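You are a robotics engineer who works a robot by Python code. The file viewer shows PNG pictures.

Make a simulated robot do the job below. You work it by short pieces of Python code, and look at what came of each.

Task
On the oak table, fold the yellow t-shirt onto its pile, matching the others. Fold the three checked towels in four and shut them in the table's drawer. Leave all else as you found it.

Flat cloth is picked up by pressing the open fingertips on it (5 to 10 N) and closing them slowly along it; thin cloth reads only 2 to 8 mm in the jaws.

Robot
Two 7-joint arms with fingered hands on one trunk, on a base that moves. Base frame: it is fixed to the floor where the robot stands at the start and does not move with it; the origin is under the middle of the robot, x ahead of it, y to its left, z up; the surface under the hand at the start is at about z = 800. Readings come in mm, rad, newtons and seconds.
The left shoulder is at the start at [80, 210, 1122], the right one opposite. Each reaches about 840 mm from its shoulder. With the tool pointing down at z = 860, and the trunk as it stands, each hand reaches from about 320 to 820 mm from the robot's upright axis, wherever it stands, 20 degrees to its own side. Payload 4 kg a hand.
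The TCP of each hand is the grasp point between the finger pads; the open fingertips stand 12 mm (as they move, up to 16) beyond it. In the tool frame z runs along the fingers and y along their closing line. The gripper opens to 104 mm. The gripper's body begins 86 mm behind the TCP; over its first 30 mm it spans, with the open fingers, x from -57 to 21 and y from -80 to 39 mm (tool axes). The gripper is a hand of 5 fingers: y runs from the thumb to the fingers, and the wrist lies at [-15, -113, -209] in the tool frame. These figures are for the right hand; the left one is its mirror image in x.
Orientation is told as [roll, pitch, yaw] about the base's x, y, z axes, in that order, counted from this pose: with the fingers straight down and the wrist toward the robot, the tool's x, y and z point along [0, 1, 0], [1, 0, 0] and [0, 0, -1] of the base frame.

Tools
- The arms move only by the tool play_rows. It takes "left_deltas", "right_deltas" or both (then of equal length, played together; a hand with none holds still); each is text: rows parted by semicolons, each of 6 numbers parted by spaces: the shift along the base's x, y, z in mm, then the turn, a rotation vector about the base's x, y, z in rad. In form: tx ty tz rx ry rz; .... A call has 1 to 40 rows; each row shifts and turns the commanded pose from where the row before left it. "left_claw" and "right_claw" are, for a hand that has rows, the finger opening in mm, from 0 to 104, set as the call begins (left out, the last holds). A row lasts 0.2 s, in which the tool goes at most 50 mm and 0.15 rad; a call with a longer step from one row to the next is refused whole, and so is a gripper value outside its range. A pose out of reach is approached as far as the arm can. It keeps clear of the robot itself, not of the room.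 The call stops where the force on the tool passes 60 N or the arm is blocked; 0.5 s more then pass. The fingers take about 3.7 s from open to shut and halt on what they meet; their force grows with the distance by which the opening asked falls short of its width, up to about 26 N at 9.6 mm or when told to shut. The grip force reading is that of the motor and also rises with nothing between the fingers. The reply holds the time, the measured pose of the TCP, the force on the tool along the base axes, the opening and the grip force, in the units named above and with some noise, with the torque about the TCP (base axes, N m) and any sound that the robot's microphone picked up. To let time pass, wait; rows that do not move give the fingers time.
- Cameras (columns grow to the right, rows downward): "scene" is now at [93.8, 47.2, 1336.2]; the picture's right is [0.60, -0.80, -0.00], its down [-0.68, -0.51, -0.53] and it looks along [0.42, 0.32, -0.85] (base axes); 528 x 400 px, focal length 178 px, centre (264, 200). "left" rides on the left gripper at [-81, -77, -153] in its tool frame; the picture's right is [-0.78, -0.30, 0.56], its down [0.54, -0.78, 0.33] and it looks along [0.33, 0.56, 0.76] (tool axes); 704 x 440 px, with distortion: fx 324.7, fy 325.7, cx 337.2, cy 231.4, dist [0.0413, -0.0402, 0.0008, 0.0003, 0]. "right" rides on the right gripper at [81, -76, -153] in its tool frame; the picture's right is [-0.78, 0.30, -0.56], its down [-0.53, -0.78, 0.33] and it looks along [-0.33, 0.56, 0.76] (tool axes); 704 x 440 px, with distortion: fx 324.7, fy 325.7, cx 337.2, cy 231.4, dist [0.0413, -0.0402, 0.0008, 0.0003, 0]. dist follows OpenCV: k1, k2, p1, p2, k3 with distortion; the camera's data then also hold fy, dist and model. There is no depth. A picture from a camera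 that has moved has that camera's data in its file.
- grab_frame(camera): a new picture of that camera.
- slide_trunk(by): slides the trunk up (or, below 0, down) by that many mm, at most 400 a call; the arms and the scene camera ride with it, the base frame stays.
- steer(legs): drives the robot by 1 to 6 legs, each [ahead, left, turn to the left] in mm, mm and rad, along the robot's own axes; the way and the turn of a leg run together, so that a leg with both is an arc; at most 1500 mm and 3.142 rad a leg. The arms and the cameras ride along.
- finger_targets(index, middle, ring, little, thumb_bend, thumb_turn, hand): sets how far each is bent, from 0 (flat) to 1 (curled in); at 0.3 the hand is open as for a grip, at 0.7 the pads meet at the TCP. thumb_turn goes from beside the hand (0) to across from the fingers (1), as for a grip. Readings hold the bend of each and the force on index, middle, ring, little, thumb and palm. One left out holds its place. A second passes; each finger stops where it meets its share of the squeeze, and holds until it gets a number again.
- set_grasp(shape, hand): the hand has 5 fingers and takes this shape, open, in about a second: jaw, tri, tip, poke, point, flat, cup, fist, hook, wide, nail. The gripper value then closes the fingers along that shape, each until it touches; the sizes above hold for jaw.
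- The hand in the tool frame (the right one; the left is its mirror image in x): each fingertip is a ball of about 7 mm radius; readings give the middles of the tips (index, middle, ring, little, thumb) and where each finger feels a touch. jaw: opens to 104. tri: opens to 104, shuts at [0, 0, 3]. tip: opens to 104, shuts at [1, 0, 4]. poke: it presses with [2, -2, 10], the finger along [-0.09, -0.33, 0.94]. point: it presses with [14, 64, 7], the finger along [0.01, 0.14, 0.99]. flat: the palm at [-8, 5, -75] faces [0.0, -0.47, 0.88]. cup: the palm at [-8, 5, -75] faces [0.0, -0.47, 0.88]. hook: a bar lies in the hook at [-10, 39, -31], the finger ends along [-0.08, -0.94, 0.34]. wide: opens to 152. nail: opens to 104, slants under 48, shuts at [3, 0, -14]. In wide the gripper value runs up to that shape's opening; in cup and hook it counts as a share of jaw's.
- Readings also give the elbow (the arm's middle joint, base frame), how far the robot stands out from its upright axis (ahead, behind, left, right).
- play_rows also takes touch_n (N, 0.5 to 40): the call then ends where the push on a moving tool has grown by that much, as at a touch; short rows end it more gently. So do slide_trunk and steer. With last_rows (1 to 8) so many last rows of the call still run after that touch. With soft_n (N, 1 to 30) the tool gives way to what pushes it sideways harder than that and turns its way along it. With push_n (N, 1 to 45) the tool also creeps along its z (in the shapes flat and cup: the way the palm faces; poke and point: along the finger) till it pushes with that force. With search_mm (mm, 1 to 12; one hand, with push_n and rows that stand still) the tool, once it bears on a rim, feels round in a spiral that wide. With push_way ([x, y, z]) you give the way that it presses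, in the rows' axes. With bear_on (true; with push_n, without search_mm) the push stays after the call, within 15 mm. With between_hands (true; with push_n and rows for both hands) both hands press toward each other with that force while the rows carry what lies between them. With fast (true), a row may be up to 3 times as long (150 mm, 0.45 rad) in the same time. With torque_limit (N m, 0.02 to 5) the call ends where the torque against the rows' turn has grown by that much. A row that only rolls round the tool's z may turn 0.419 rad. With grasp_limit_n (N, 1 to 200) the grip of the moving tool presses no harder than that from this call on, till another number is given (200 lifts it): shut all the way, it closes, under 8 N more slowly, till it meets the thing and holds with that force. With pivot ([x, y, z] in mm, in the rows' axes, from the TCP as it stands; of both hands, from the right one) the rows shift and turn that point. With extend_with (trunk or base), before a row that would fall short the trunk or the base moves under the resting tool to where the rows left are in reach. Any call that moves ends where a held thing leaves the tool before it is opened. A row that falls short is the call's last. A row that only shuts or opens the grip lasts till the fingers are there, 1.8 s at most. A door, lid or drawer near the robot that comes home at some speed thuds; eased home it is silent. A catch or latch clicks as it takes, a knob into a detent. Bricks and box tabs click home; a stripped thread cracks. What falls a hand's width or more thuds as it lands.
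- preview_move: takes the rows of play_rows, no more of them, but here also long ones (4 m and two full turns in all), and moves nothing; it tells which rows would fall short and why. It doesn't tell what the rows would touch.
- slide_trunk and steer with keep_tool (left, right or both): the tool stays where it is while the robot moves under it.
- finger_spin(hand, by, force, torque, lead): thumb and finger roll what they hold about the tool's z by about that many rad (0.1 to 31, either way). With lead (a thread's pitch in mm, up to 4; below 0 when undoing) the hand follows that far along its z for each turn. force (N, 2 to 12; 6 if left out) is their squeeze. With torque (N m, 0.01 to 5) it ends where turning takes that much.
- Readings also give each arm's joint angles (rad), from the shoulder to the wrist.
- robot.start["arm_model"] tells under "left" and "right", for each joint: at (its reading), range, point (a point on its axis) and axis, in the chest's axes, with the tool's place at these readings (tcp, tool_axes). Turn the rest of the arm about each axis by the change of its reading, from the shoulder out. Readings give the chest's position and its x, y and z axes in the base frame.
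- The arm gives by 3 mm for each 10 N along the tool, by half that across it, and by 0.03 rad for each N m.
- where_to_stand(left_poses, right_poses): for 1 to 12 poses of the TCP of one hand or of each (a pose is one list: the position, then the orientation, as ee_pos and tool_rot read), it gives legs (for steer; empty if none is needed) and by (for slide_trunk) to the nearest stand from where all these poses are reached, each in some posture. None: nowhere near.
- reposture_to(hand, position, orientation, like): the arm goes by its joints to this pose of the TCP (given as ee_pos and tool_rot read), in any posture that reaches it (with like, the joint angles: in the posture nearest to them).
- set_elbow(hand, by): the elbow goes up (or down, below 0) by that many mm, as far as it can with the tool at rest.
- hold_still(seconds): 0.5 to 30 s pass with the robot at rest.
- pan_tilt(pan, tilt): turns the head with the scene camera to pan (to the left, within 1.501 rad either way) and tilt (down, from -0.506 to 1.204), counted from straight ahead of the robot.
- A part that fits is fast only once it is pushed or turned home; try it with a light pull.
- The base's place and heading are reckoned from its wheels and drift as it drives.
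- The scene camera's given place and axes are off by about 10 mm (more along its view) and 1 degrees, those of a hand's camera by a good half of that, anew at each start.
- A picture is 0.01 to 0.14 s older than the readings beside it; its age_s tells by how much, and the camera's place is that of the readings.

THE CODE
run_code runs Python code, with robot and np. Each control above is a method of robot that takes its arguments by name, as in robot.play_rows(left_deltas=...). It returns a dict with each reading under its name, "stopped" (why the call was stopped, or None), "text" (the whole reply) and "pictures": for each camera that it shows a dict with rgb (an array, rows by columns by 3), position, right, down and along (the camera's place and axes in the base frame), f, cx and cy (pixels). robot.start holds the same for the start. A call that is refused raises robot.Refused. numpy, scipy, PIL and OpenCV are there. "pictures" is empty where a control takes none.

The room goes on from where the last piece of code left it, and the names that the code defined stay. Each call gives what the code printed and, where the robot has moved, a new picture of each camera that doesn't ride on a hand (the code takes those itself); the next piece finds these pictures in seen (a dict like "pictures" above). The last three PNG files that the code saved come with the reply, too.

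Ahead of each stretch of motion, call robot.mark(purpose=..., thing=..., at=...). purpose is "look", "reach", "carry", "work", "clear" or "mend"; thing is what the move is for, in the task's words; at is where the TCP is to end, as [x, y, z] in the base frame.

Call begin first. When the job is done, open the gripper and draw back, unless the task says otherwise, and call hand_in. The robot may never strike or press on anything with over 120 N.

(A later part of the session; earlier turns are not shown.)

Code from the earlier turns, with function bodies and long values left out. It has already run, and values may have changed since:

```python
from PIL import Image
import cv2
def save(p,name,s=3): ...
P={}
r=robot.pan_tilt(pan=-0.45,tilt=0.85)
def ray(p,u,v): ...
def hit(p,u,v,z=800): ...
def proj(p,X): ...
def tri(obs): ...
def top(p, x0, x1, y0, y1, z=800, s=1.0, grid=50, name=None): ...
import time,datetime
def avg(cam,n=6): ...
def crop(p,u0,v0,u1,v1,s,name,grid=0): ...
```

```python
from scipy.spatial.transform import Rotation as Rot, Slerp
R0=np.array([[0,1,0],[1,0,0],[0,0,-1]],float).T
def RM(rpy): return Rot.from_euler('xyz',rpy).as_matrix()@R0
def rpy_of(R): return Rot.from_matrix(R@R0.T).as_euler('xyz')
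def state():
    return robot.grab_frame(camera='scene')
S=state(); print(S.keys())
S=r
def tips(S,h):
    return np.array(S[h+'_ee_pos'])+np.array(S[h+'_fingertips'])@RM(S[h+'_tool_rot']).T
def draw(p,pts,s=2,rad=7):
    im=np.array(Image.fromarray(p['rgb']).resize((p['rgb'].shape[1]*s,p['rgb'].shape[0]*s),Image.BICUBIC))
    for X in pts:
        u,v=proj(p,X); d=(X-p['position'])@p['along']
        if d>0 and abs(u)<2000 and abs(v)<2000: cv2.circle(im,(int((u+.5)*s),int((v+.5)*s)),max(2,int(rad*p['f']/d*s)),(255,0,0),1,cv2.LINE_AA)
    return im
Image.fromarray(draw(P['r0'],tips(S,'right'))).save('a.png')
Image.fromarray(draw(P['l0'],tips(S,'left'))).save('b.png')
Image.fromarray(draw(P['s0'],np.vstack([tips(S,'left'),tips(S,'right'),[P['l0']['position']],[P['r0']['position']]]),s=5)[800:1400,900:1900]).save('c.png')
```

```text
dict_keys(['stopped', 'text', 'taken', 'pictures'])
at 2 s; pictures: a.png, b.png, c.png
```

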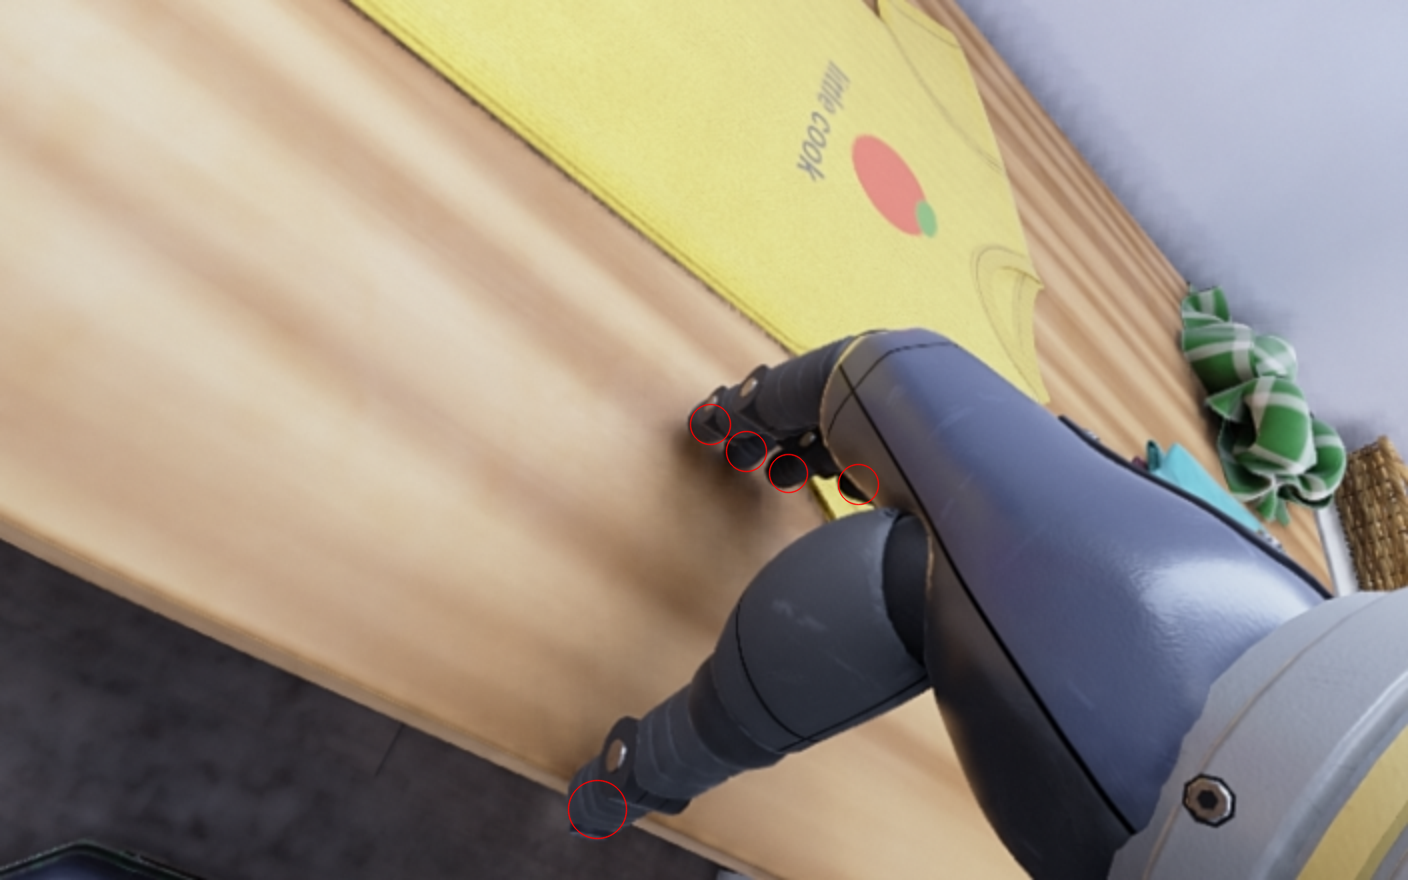

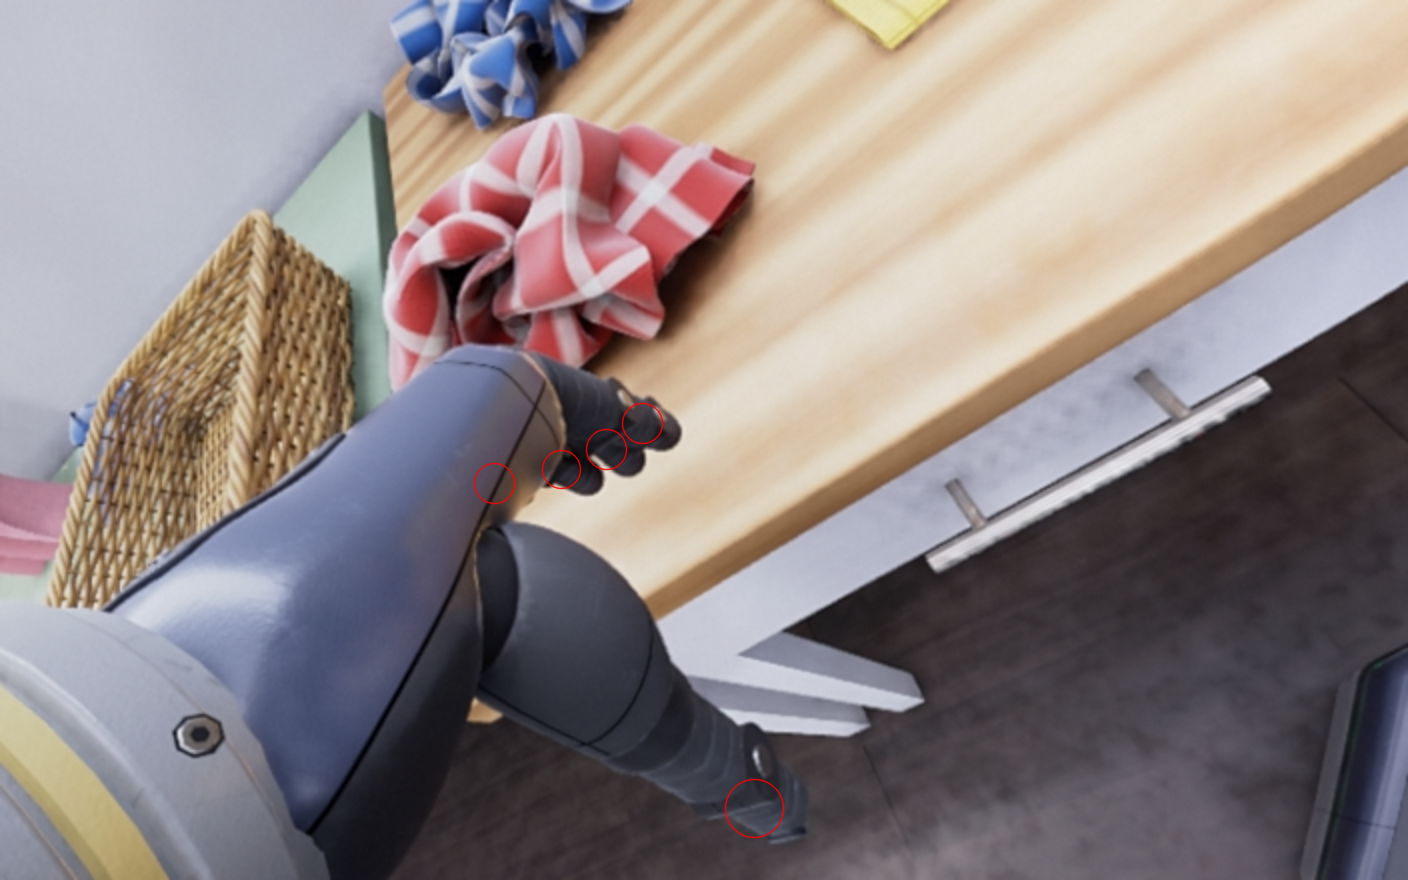

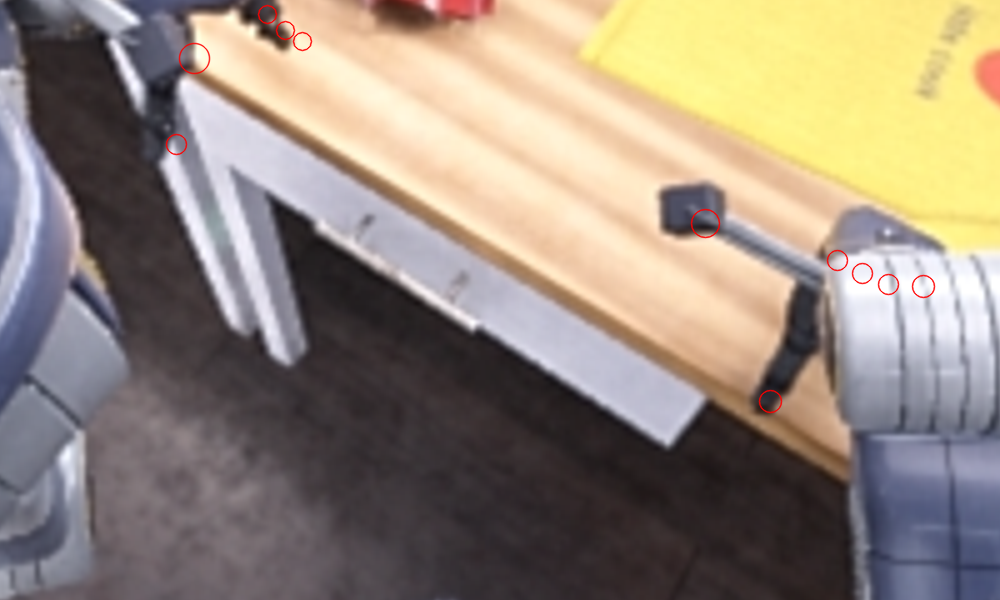

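```python
crop(P['s0'],190,80,440,260,6,'a.png',10)
crop(P['s1'],0,140,260,380,5,'b.png',10)
crop(P['l0'],160,0,660,440,3,'c.png',20)
```

```text
at 2 s; pictures: a.png, b.png, c.png
```

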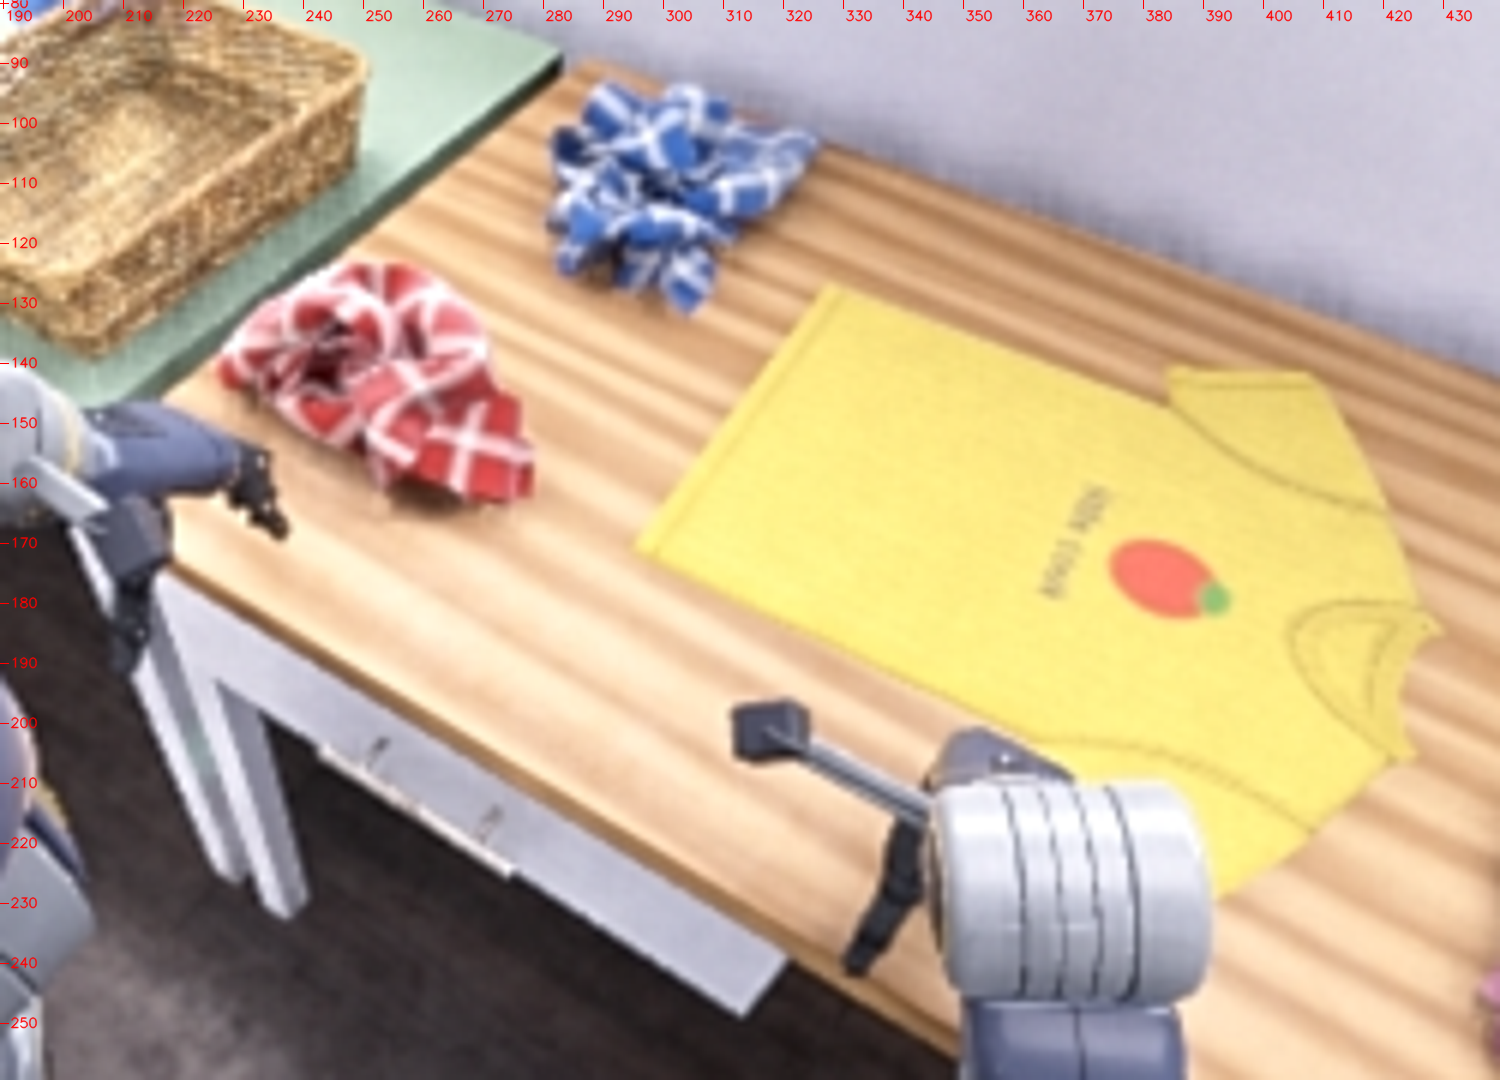

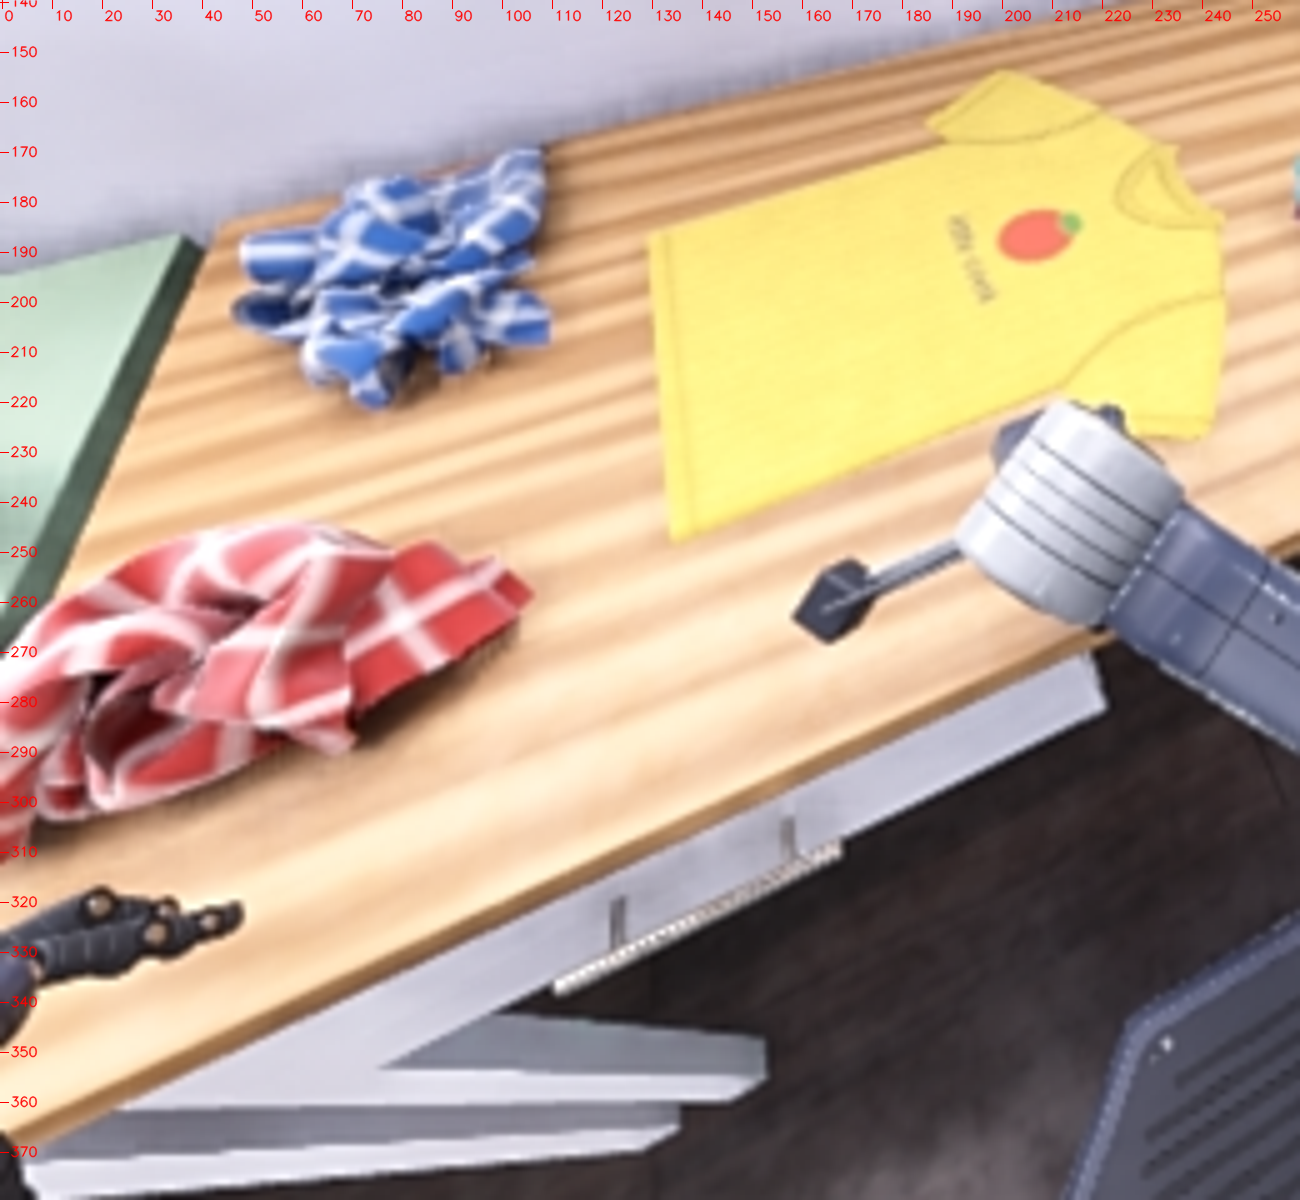

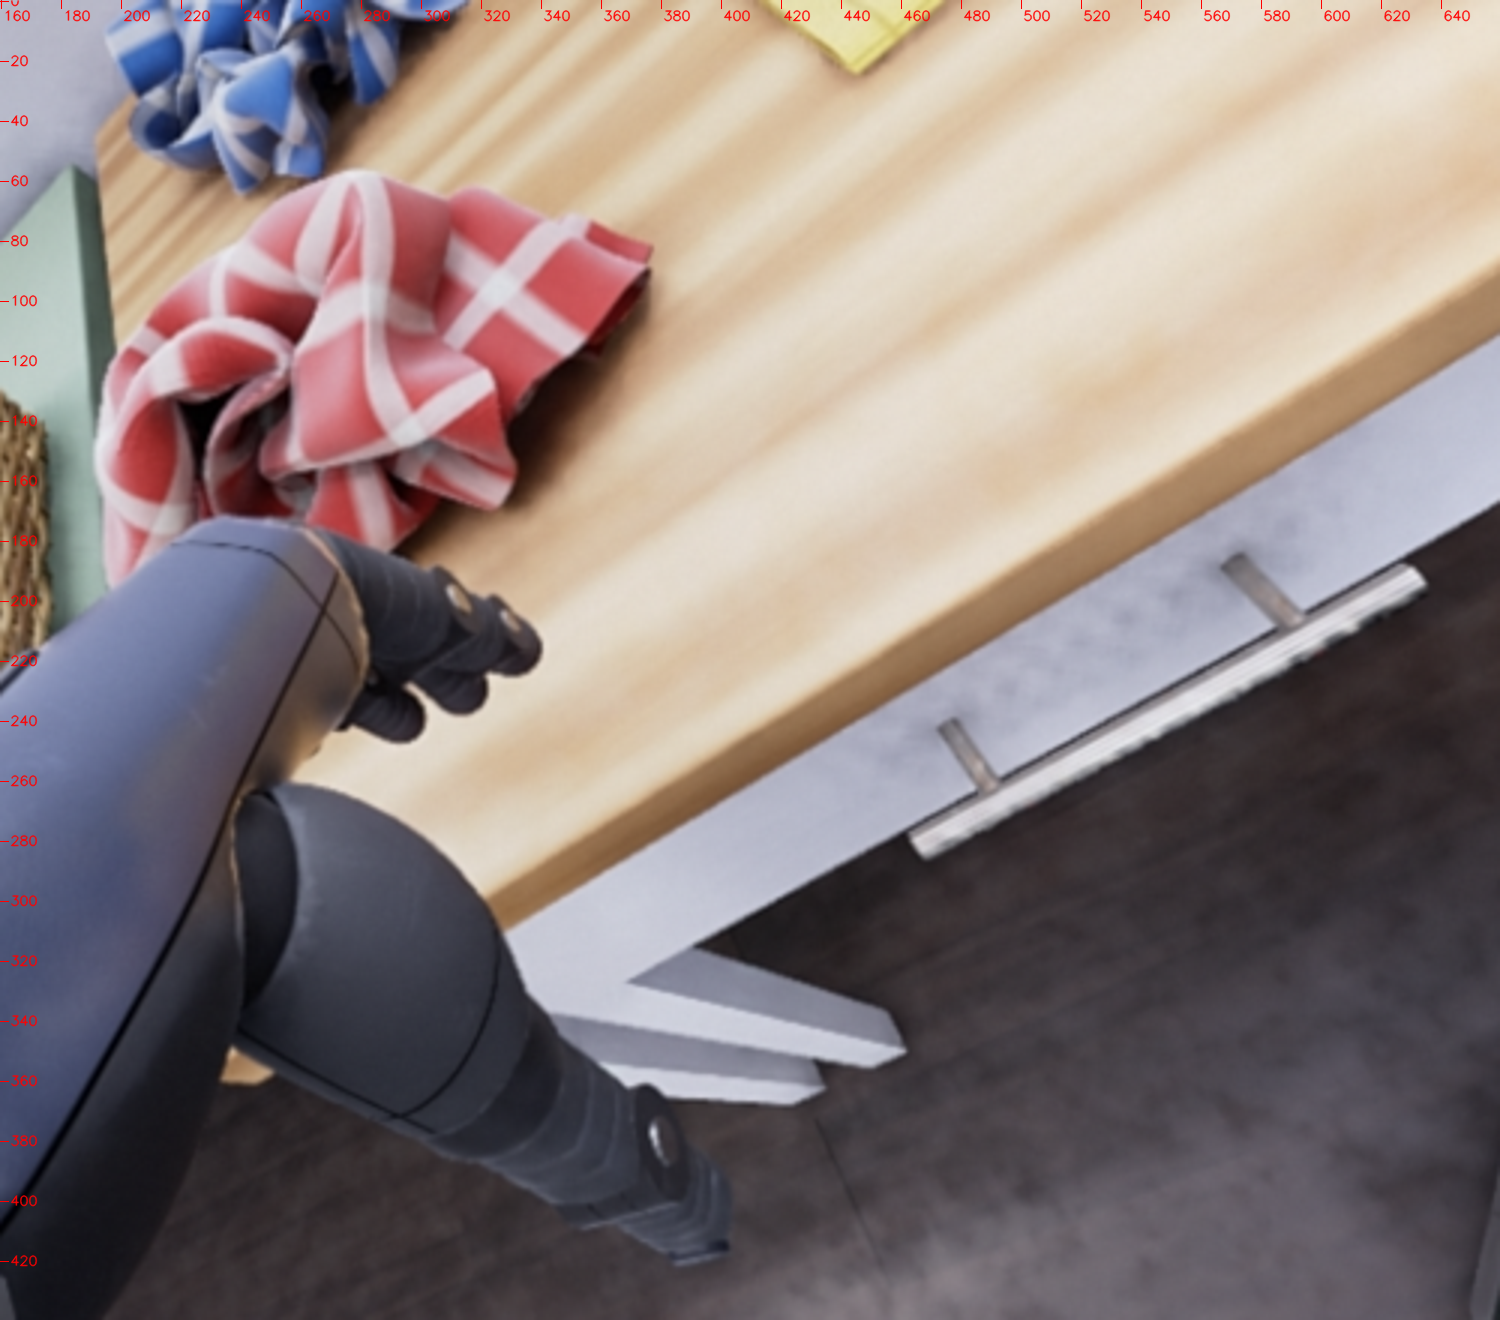

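```python
from scipy.optimize import least_squares
def c0(x,y): return (190+x/6-.5,80+y/6-.5)
def c1(x,y): return (x/5-.5,140+y/5-.5)
def cl(x,y): return (160+x/3-.5,y/3-.5)
def cr(x,y): return (260+x/3-.5,y/3-.5)
def c1b(x,y): return (180+x/9-.5,115+y/9-.5)
def c0b(x,y): return (410+x/8-.5,190+y/8-.5)
OBS={ # name:(zprior or None,[(pic,u,v)])
'hemN':(803,[('s0',*c0(633,548)),('s1',*c1(672,542)),('l0',*cl(857,74))]),
'hemF':(803,[('s0',*c0(828,283)),('s1',*c1(649,235))]),
'slF':(803,[('s0',*c0(1311,373)),('s1',*c1b(188,350)),('r0',*cr(650,50))]),
'slF2':(803,[('s0',*c0(1166,366)),('s1',*c1b(43,443))]),
'pitF':(803,[('s0',*c0(1170,407)),('s1',*c1b(86,481)),('r0',*cr(538,30))]),
'tom':(804,[('s0',*c0(1162,578)),('s1',*c1b(244,649)),('r0',*cr(553,277))]),
'leaf':(804,[('s0',*c0(1213,599)),('s1',*c1b(307,627)),('r0',*cr(609,327))]),
'colF':(803,[('s0',*c0(1443,632)),('s1',*c1b(503,489)),('r0',*cr(788,432))]),
'colN':(803,[('s0',*c0(1417,757)),('s1',*c1b(583,607)),('r0',*cr(794,603))]),
'redX':(None,[('s0',*c0(470,441)),('s1',*c1(399,613)),('l0',*cl(501,288))]),
'hL':(None,[('s0',*c0(318,750)),('s1',*c1(555,988)),('l0',*cl(917,847))]),
'hR':(None,[('s0',*c0(513,872)),('s1',*c1(842,849)),('l0',*cl(1417,574))]),
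'pL':(None,[('s0',*c0(384,739)),('s1',*c1(618,898)),('l0',*cl(947,722))]),
'pR':(None,[('s0',*c0(497,808)),('s1',*c1(787,818)),('l0',*cl(1232,560))]),
'legc':(None,[('s0',*c0(216,679)),('s1',*c1(378,1067)),('l0',*cl(626,981))]),
'foot':(0,[('s0',*c0(308,905)),('s1',*c1(767,1041)),('l0',*cl(890,1012))]),
'grn':(None,[('s0',*c0(560,52)),('s1',*c1(180,232)),('l0',*cl(73,165))]),
'drR':(None,[('s0',*c0(743,1018)),('s1',*c1(1109,706))]),
}
tl=tips(S,'left');tr=tips(S,'right')
KN=[('r0',tr[0],*cr(281,631)),('r0',tr[1],*cr(334,672)),('r0',tr[2],*cr(399,703)),('r0',tr[4],*cr(114,1213)),
    ('l0',tl[0],*cl(513,646)),('l0',tl[1],*cl(459,686)),('l0',tl[2],*cl(397,713)),('l0',tl[4],*cl(690,1220)),
    ('s0',tr[4],*c0(857,963)),('s0',tl[4],*c0(126,662)),('s0',tl[2],*c0(277,527)),('s1',tl[2],*c1(230,914))]
def corr(p,x):
    A=np.array([p['right'],p['down'],p['along']]).T
    u,s,vt=np.linalg.svd(A);A=u@vt
    q=dict(p); B=A@Rot.from_rotvec(x[3:6]).as_matrix()
    q['position']=np.array(p['position'])+A@x[:3]; q['right'],q['down'],q['along']=B.T
    return q
CI={'s':0,'l':1,'r':2}
def ba(OBS,KN):
    names=list(OBS)
    X0=[tri([(P[o[0]],o[1],o[2]) for o in OBS[n][1]])[0] if OBS[n][0] is None else hit(P[OBS[n][1][0][0]],*OBS[n][1][0][1:],OBS[n][0]) for n in names]
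    def f(z):
        C=z[:18].reshape(3,6); X=z[19:].reshape(-1,3); res=[]
        Q={k:corr(P[k],C[CI[k[0]]]) for k in {o[0] for n in names for o in OBS[n][1]}|{k[0] for k in KN}}
        for i,n in enumerate(names):
            for k,u,v in OBS[n][1]: res+=list((proj(Q[k],X[i])-[u,v])/(0.5 if k[0]=='s' else 1.0))
            if OBS[n][0] is not None: res.append((X[i,2]-OBS[n][0]-(z[18] if OBS[n][0]>700 else 0))/(1.0 if OBS[n][0]>700 else 5))
        for k,Xk,u,v in KN: res+=list((proj(Q[k],Xk)-[u,v])/(0.8 if k[0]=='s' else 1.5))
        res+=list(C[0]/[8,8,12,.015,.015,.015])+list(C[1]/[4,4,5,.009,.009,.009])+list(C[2]/[4,4,5,.009,.009,.009])+[z[18]/3]
        return np.array(res)
    s=least_squares(f,np.r_[np.zeros(19),np.ravel(X0)],loss='soft_l1')
    print('cost',s.cost,'dz',s.x[18]); 
    return s.x[:18].reshape(3,6),dict(zip(names,s.x[19:].reshape(-1,3))),s
np.set_printoptions(precision=3,suppress=True,linewidth=150)
CAL,PT,s=ba(OBS,KN); print(CAL); print(np.round(s.fun,1))
for n in PT: print(n,PT[n].round(1))
def fix(p,cam): return corr(p,CAL[CI[cam[0]]])
a=top(fix(P['s0'],'s'),250,1100,-900,700,z=803);b=top(fix(P['s1'],'s'),250,1100,-900,700,z=803,name='a.png')
c=top(fix(P['r0'],'r'),250,1100,-900,700,z=803);d=top(fix(P['l0'],'l'),250,1100,-900,700,z=803)
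Image.fromarray(((a*1.+np.maximum(c,d))/2).astype(np.uint8)).save('b.png')
```

```text
cost 69.93515986289688 dz -4.105510304201808
[[ 0.556  0.135  4.938  0.003  0.015  0.016]
 [-5.718 -2.573 -4.647 -0.001 -0.006 -0.003]
 [-0.069  1.345  0.618  0.003  0.005  0.003]]
[ -0.5   0.8   0.5   0.4  -0.7  -0.6  -0.1   0.3   0.4  -0.4  -0.1  -0.   -0.1  -0.4  -1.6  -0.4  -0.    1.8   0.1  -0.    0.    0.   -0.    0.
   0.1   0.7   0.9   0.   -0.1  -1.   -0.1  -0.4   0.3   0.1   0.2   0.6  -0.3  -0.3  -0.    0.1   0.   -0.1  -0.1  -0.    0.    0.2   0.   -0.
  -0.1  -0.4   0.1   0.2  -0.2   0.    0.9   0.8   0.3  -0.6  -0.1  -0.1  -0.4   2.5   1.5  -1.   -0.2   1.1  -0.4  -0.3  -0.6   0.2   1.   -0.3
  -1.    0.   -3.    0.3   0.7   0.6  -0.1  -0.3  -0.4   0.2   0.5   0.8   0.5  -0.8  -0.5   0.1   0.3  -0.1   0.9  -0.1   0.2  -0.2  -0.6   0.2
  -0.8  -0.1   0.1   0.5   0.1  -0.2   0.9  -0.6   0.4   1.   -0.8   0.2   0.   -0.    0.    0.    0.    0.3   0.3   0.5  -0.3   0.8  -0.3  -0.4
   0.7   0.1   0.7  -0.5  -0.3   0.1  -0.3  -1.6  -1.   -0.7   0.7  -0.2  -8.   -5.3 -27.1  10.4   0.1   0.    0.4   0.2   1.    1.1  -1.4  -0.6
  -0.9  -0.1  -0.7  -0.3  -0.    0.3   0.1   0.3   0.6   0.3  -1.4]
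hemN [549.6 219.1 798.8]
hemF [882.8 231.7 798.9]
slF [ 996.7 -104.8  799. ]
slF2 [940.3 -14.8 798.9]
pitF [894.6 -30.9 798.8]
tom [727.1 -71.  799.6]
leaf [ 729.  -102.9  799.9]
colF [ 787.2 -227.9  799.1]
colN [ 678.5 -231.   798.8]
redX [543.3 344.9 831. ]
hL [355.9 336.2 694.8]
hR [359.9 179.9 687.9]
pL [390.4 306.6 690.4]
pR [391.3 211.1 688.3]
legc [405.2 507.5 572.6]
foot [444.1 514.5  -0.8]
grn [1085.1  607.3  788.7]
drR [393.6   6.5 604.4]
code3:36: RuntimeWarning: overflow encountered in cast
  uv=proj(p,X).astype(np.float32)
at 2 s; pictures: a.png, b.png
```

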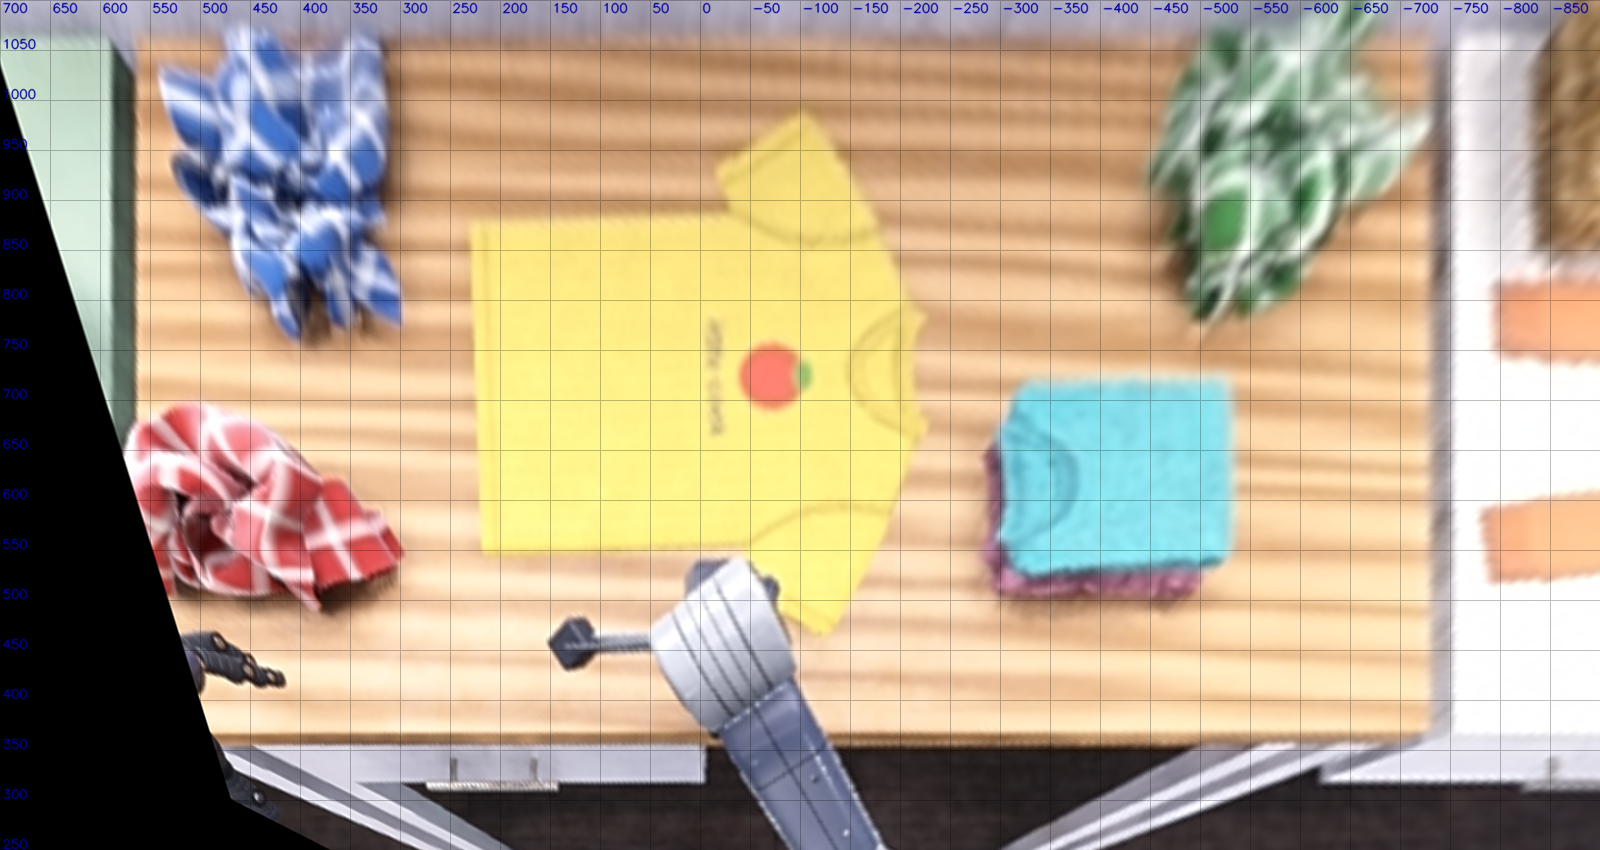

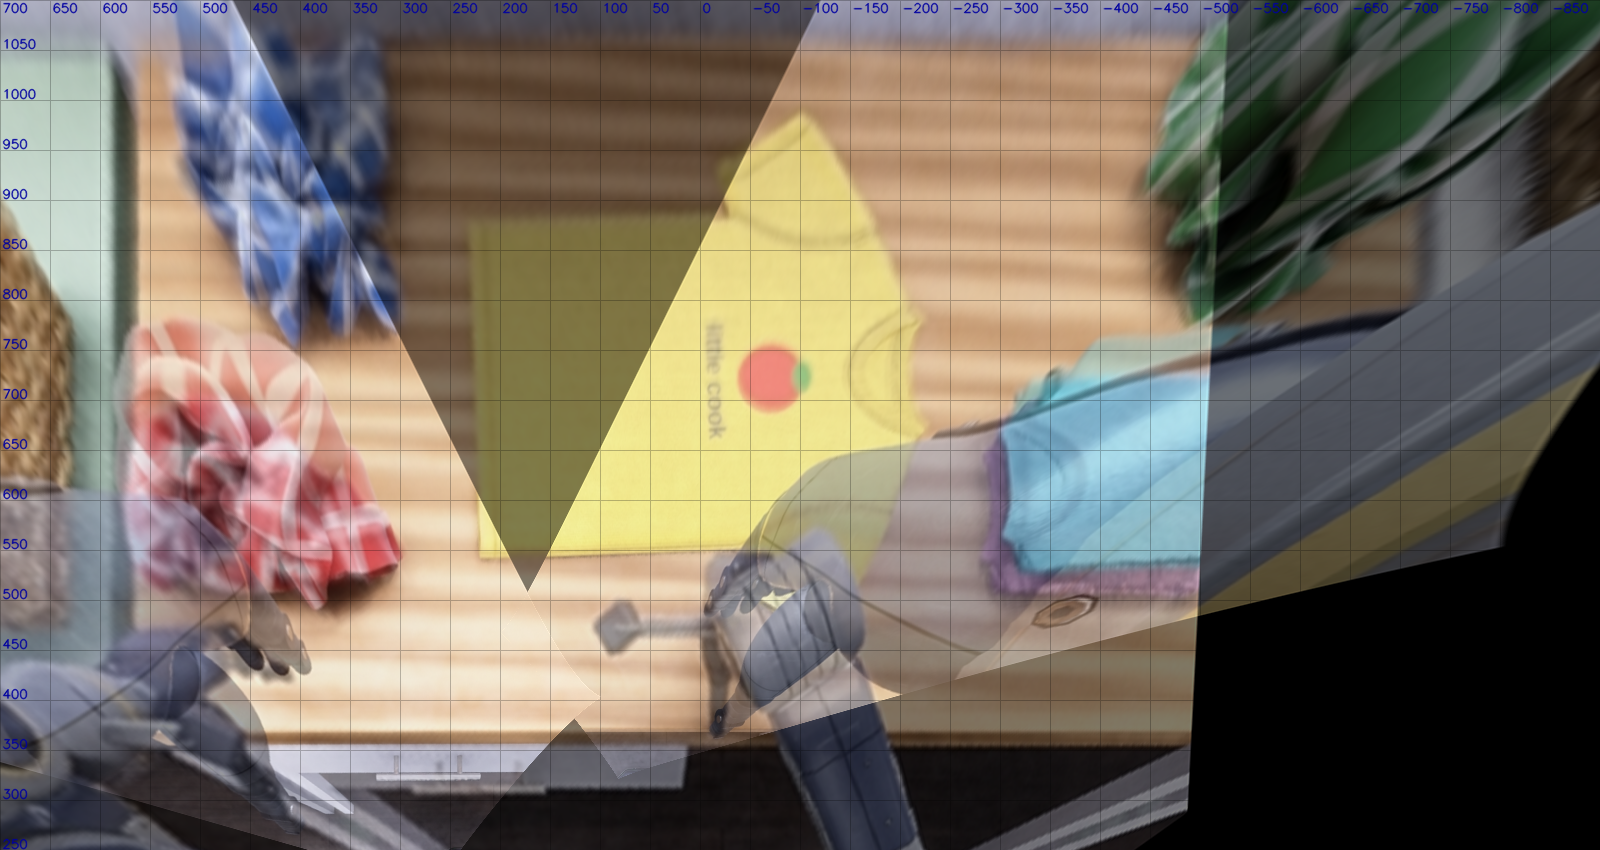

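```python
from scipy.interpolate import CubicSpline, PchipInterpolator
AM=robot.start['arm_model']
def fk(h,q):
    m=AM[h]; R=np.eye(3); t=np.zeros(3); pts=[]; axs=[]
    for i in range(7):
        p=np.array(m['point'][i]); a=np.array(m['axis'][i]); a=a/np.linalg.norm(a)
        pts.append(R@p+t); axs.append(R@a)
        Ri=Rot.from_rotvec(a*(q[i]-m['at'][i])).as_matrix()
        t=R@(p-Ri@p)+t; R=R@Ri
    return R@np.array(m['tcp'])+t, R@np.array(m['tool_axes']).T, np.array(pts), np.array(axs)
def ik(h,pos,R,q0,chest,it=80,Rc=np.eye(3)):
    lim=np.array(AM[h]['range']); q=np.array(q0,float); tp=Rc.T@(np.array(pos)-chest); R=Rc.T@R
    for k in range(it):
        p,Rq,pts,axs=fk(h,q)
        e=np.r_[(tp-p)/300,Rot.from_matrix(R@Rq.T).as_rotvec()]
        if np.linalg.norm(e)<2e-3: break
        J=np.vstack([np.cross(axs,p-pts).T/300,axs.T])
        mid=lim.mean(1); hw=(lim[:,1]-lim[:,0])/2; u=(q-mid)/hw
        w=np.clip(1-u**8,0.02,1); Jw=J*w
        dq=w*(Jw.T@np.linalg.solve(Jw@Jw.T+1e-3*np.eye(6),e))
        N=np.eye(7)-np.linalg.pinv(J)@J
        dq+=N@(-0.1*u**7)
        q=np.clip(q+dq*min(1,0.3/max(1e-9,abs(dq).max())),lim[:,0]+.02,lim[:,1]-.02)
    p,Rq,pts,axs=fk(h,q)
    return q,np.linalg.norm(tp-p),np.linalg.norm(Rot.from_matrix(R@Rq.T).as_rotvec()),(Rc@pts.T).T+chest
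D=np.pi/180
def ori(yaw=0,pitch=0,roll=0):
    # pitch>0: fingers lean forward (away from the wrist), degrees
    return Rot.from_euler('z',yaw*D).as_matrix()@Rot.from_euler('y',-pitch*D).as_matrix()@Rot.from_euler('x',roll*D).as_matrix()@R0
def cur(h): return np.array(S[h+'_ee_pos'],float),RM(S[h+'_tool_rot'])
def path(h,wps,ts,n,start=None):
    p0,Rs0=start or cur(h)
    pts=np.array([p0]+[np.array(w[0],float) for w in wps]); Rs=[Rs0]
    for w in wps: Rs.append(w[1] if len(w)>1 and w[1] is not None else Rs[-1])
    t=np.linspace(0,1,n+1); e=0.35; # ease in and out
    v=np.minimum(1,np.minimum(np.linspace(0,1,2001)/0.18,np.linspace(1,0,2001)/0.22)+0.12); c=np.r_[0,np.cumsum((v[1:]+v[:-1])/2)]; c/=c[-1]
    s=np.interp(t,np.linspace(0,1,2001),c)
    X=PchipInterpolator(ts,pts)(s) if len(pts)>2 else pts[0]+s[:,None]*(pts[1]-pts[0])
    Q=Slerp(ts,Rot.from_matrix(np.array(Rs)))(np.clip(s,0,1))
    return X,Q
def rows(X,Q):
    return np.hstack([np.diff(X,axis=0),(Q[1:]*Q[:-1].inv()).as_rotvec()])
def txt(a): return '; '.join(' '.join(f'{v:.2f}' if i<3 else f'{v:.4f}' for i,v in enumerate(r_)) for r_ in a)
def plan(L=None,R=None,step=40,rstep=0.12,ts=None,nmin=2,start=None):
    W={h:w for h,w in (('left',L),('right',R)) if w}
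    st={h:(start[h] if start else cur(h)) for h in W}
    def seg(h):
        pts=[st[h][0]]+[np.array(w[0],float) for w in W[h]]; Rs=[st[h][1]]
        for w in W[h]: Rs.append(w[1] if len(w)>1 and w[1] is not None else Rs[-1])
        return np.array([max(np.linalg.norm(pts[i+1]-pts[i])/step,Rot.from_matrix(Rs[i+1]@Rs[i].T).magnitude()/rstep,1e-3) for i in range(len(pts)-1)])
    sg={h:seg(h) for h in W}
    if len(W)==2 and len(sg['left'])==len(sg['right']):
        m=np.maximum(sg['left'],sg['right']); sg={h:m for h in W}
    T={h:(np.array(ts,float) if ts is not None else np.r_[0,np.cumsum(sg[h])]/sg[h].sum()) for h in W}
    n=max(nmin,int(np.ceil(max(sg[h].sum() for h in W))))
    while True:
        out={h:rows(*path(h,W[h],T[h],n,st[h])) for h in W}
        if all(np.linalg.norm(o[:,:3],axis=1).max()<=min(49,step*1.1) and np.linalg.norm(o[:,3:],axis=1).max()<=min(0.147,rstep*1.1) for o in out.values()): return out
        n+=1
def brief(r):
    s=f"t={r.get('clock')} stopped={r['stopped']}"
    for h in ('left','right'):
        s+=f"\n {h[0]}: p={r[h+'_ee_pos']} rot={r[h+'_tool_rot']} F={r[h+'_ft_force']} w={r[h+'_grip_width']} g={r[h+'_grasp_force']} ff={r[h+'_finger forces']} elb={r[h+'_elbow']}"
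    s+=f"\n base={r['robot x, y, heading']} chest={r['chest position']}"
    keys=tuple(k+':' for k in r)
    extra=[l for l in r['text'].split('\n') if not l.startswith(keys)]
    print(s,*extra,sep='\n ')
    for k in r:
        if 'sound' in k or 'heard' in k: print(' ',k,r[k])
def upd(r,quiet=False):
    global S
    S=r
    if not quiet: brief(r)
    return r
def play(out,lc=None,rc=None,quiet=False,**kw):
    n=len(next(iter(out.values())))
    for i in range(0,n,40):
        a={h+'_deltas':txt(o[i:i+40]) for h,o in out.items()}
        if lc is not None: a['left_claw']=lc
        if rc is not None: a['right_claw']=rc
        r=upd(robot.play_rows(**a,**kw),quiet or i+40<n)
        if r['stopped']:
            if quiet or i+40<n: brief(r)
            break
    return r
def prev(out):
    if len(next(iter(out.values())))>40:
        out={h:np.array([np.r_[o[i:i+2,:3].sum(0),o[i:i+2,3:].sum(0)] for i in range(0,len(o),2)]) for h,o in out.items()}
    r=robot.preview_move(**{h+'_deltas':txt(o) for h,o in out.items()}); print('preview',len(next(iter(out.values()))),'rows:',r['text']); return r
def go(L=None,R=None,lc=None,rc=None,step=40,rstep=0.12,ts=None,nmin=2,**kw):
    return play(plan(L,R,step,rstep,ts,nmin),lc,rc,**kw)
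ch=np.array(S['chest position'])
for h in ('left','right'):
    print(fk(h,S[h+'_joint angles'])[0]+ch,S[h+'_ee_pos'])
# base front and pile
s0=fix(P['s0'],'s');s1=fix(P['s1'],'s');r0=fix(P['r0'],'r')
print('base tip',tri([(s0,808/3,842/3),(s1,790/3,965/3)]))
print('pile far-left',tri([(s0,*c0b(410,172)),(s1,*c1b(718,512)),(r0,*cr(985,665))]))
print('pile collar near',tri([(s0,*c0b(283,426)),(s1,*c1b(810,711))]))
for z in (820,830): print(z,[hit(s1,*c1b(*uv),z).round() for uv in [(718,512),(1037,396),(1240,597),(890,745),(810,711),(716,572)]])
print('purple',[hit(s1,*c1b(*uv),803).round() for uv in [(870,790),(1225,660),(708,605)]])
for h,y in (('left',200),('right',-185)):
    q=S[h+'_joint angles']
    for (x,z,pt) in [(700,900,0),(812,812,0),(830,1000,20),(840,1170,45),(700,1050,40),(500,830,30),(480,820,0)]:
        q,e,er,pts=ik(h,[x,y,z],ori(0,pt),q,ch+[100,0,0]); print(h,x,z,pt,round(e,1),round(er,2),q.round(2),pts[3].round())
```

```text
[327.925 377.399 868.167] [329.2, 377.4, 866.5]
[425.998 -13.901 814.942] [426.9, -13.1, 813.8]
base tip (array([  14.24 ,    5.806, 2090.916]), [16.4, 16.4])
pile far-left (array([ 680.507, -305.583,  834.7  ]), [2.0, 1.7, 0.3])
pile collar near (array([ 537.341, -280.895,  834.024]), [0.4, 0.4])
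820 [array([ 694., -312.,  820.]), array([ 705., -513.,  820.]), array([ 523., -510.,  820.]), array([ 515., -309.,  820.]), array([ 549., -288.,  820.]), array([ 654., -291.,  820.])]
830 [array([ 683., -307.,  830.]), array([ 693., -504.,  830.]), array([ 515., -501.,  830.]), array([ 507., -304.,  830.]), array([ 541., -283.,  830.]), array([ 643., -286.,  830.])]
purple [array([ 508., -296.,  803.]), array([ 503., -490.,  803.]), array([ 651., -285.,  803.])]
left 700 900 0 0.4 0.0 [ 0.58  0.99 -0.9   1.52  0.54 -1.52  0.46] [376. 358. 948.]
left 812 812 0 0.3 0.0 [ 0.34  1.08 -0.87  0.86  0.56 -1.08  0.32] [418. 311. 970.]
left 830 1000 20 0.1 0.0 [ 0.44  1.21 -0.82  1.2   0.48 -1.15  0.43] [ 424.  340. 1005.]
left 840 1170 45 0.0 0.0 [ 0.46  1.34 -0.75  1.33  0.34 -0.98  0.52] [ 432.  351. 1039.]
left 700 1050 40 0.0 0.0 [ 0.73  0.89 -0.91  1.97  0.19 -1.2   0.57] [337. 373. 924.]
left 500 830 30 0.2 0.0 [ 0.85 -0.67 -0.47  2.31  0.46 -0.73 -0.82] [ 42.  66. 898.]
left 480 820 0 0.2 0.0 [ 1.31 -0.14 -1.22  2.3  -0.05 -1.61 -0.16] [149. 167. 827.]
right 700 900 0 0.0 0.0 [-0.04  0.78  0.02  1.52 -0.03 -1.65  0.01] [ 376. -201.  895.]
right 812 812 0 0.3 0.0 [-0.03  0.95  0.02  0.86 -0.03 -1.16  0.01] [ 412. -203.  931.]
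right 830 1000 20 0.1 0.0 [-0.03  1.05  0.02  1.2  -0.03 -1.25  0.01] [ 430. -201.  955.]
right 840 1170 45 0.0 0.0 [-0.03  1.16  0.01  1.33 -0.03 -1.07  0.01] [ 448. -201.  986.]
right 700 1050 40 0.0 0.0 [-0.05  0.64  0.01  1.97 -0.04 -1.26  0.01] [ 342. -202.  869.]
right 500 830 30 0.1 0.0 [-0.05 -0.55 -0.02  2.31 -0.12 -0.6   0.12] [   7. -220.  876.]
right 480 820 0 0.0 0.0 [-0.07 -0.04  0.02  2.3  -0.03 -1.61  0.04] [ 148. -212.  823.]
at 2 s; pictures: none, as the robot has not moved
```

```python
robot.mark(purpose='reach',thing='yellow t-shirt',at=[807,207,880])
o=plan(L=[([450,240,925],ori(0)),([707,207,880],ori(2))],R=[([470,-45,880],ori(0)),([722,-171,880],ori(2))])
prev(o)
play(o,lc=50,rc=50)
upd(robot.steer(legs=[[100,0,0]]))
upd(robot.pan_tilt(pan=0,tilt=0.85),True)
def shots(tag,n=3):
    out=[]
    for c in ('scene','left','right'):
        P[c[0]+tag]=avg(c,n); out.append(fix(P[c[0]+tag],c))
    return out
def both(l,r_,name,s=1):
    im=Image.fromarray(np.hstack([l['rgb'],r_['rgb']]))
    if s!=1: im=im.resize((int(im.width*s),int(im.height*s)),Image.BICUBIC)
    im.save(name)
sc,lc_,rc_=shots('2'); both(lc_,rc_,'a.png')
Image.fromarray(np.hstack([top(lc_,650,1000,50,350,z=799,s=2),top(rc_,650,1000,-300,0,z=799,s=2)])).save('b.png')
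print(S['left_fingertips'],S['right_fingertips'],S['stands out'])
```

```text
preview 16 rows: every row is in reach
left fingertips at the last pose, as now bent (base frame): [[764.0, 202.0, 878.0], [765.0, 219.0, 877.0], [765.0, 236.0, 881.0], [762.0, 251.0, 900.0], [647.0, 204.0, 879.0]]
right fingertips at the last pose, as now bent (base frame): [[779.0, -164.0, 878.0], [780.0, -181.0, 877.0], [781.0, -198.0, 881.0], [780.0, -213.0, 900.0], [662.0, -174.0, 878.0]]
t=6.0 stopped=None
 l: p=[706.5, 206.2, 880.1] rot=[-0.002, -0.002, 0.037] F=[-1.8, -0.7, 0.9] w=49.6 g=0.1 ff=[0.1, 0.1, 0.0, 0.0, 0.1, 0.1] elb=[325.0, 317.9, 986.0]
 r: p=[721.3, -171.0, 880.3] rot=[0.0, -0.003, 0.033] F=[-0.6, 1.2, -0.4] w=49.7 g=0.1 ff=[0.0, 0.1, 0.0, 0.1, 0.0, 0.0] elb=[333.0, -201.0, 961.0]
 base=[2.3, -2.5, 0.001] chest=[4.1, 0.3, 1123.1]
t=7.9 stopped=None
 l: p=[808.6, 207.5, 881.2] rot=[-0.002, -0.002, 0.038] F=[0.0, -1.0, 0.2] w=49.6 g=0.1 ff=[0.1, 0.0, 0.0, 0.1, 0.1, 0.0] elb=[427.0, 319.0, 987.0]
 r: p=[824.2, -170.0, 880.9] rot=[0.0, -0.003, 0.035] F=[0.6, -0.4, -1.0] w=49.7 g=0.0 ff=[0.0, 0.0, 0.0, 0.1, 0.1, 0.0] elb=[436.0, -201.0, 961.0]
 base=[101.1, -3.3, 0.001] chest=[106.9, 0.5, 1123.1]
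[[-6.0, 31.7, 3.9], [11.2, 32.0, 5.0], [27.3, 33.4, 0.8], [41.8, 35.2, -12.4], [0.1, -33.1, 2.6]] [[6.2, 31.8, 3.7], [-10.9, 32.7, 4.0], [-27.0, 33.0, 0.3], [-41.8, 34.6, -11.9], [-0.4, -33.0, 2.7]] [790.0, 270.0, 390.0, 280.0]
at 9 s; pictures: scene, a.png, b.png
```

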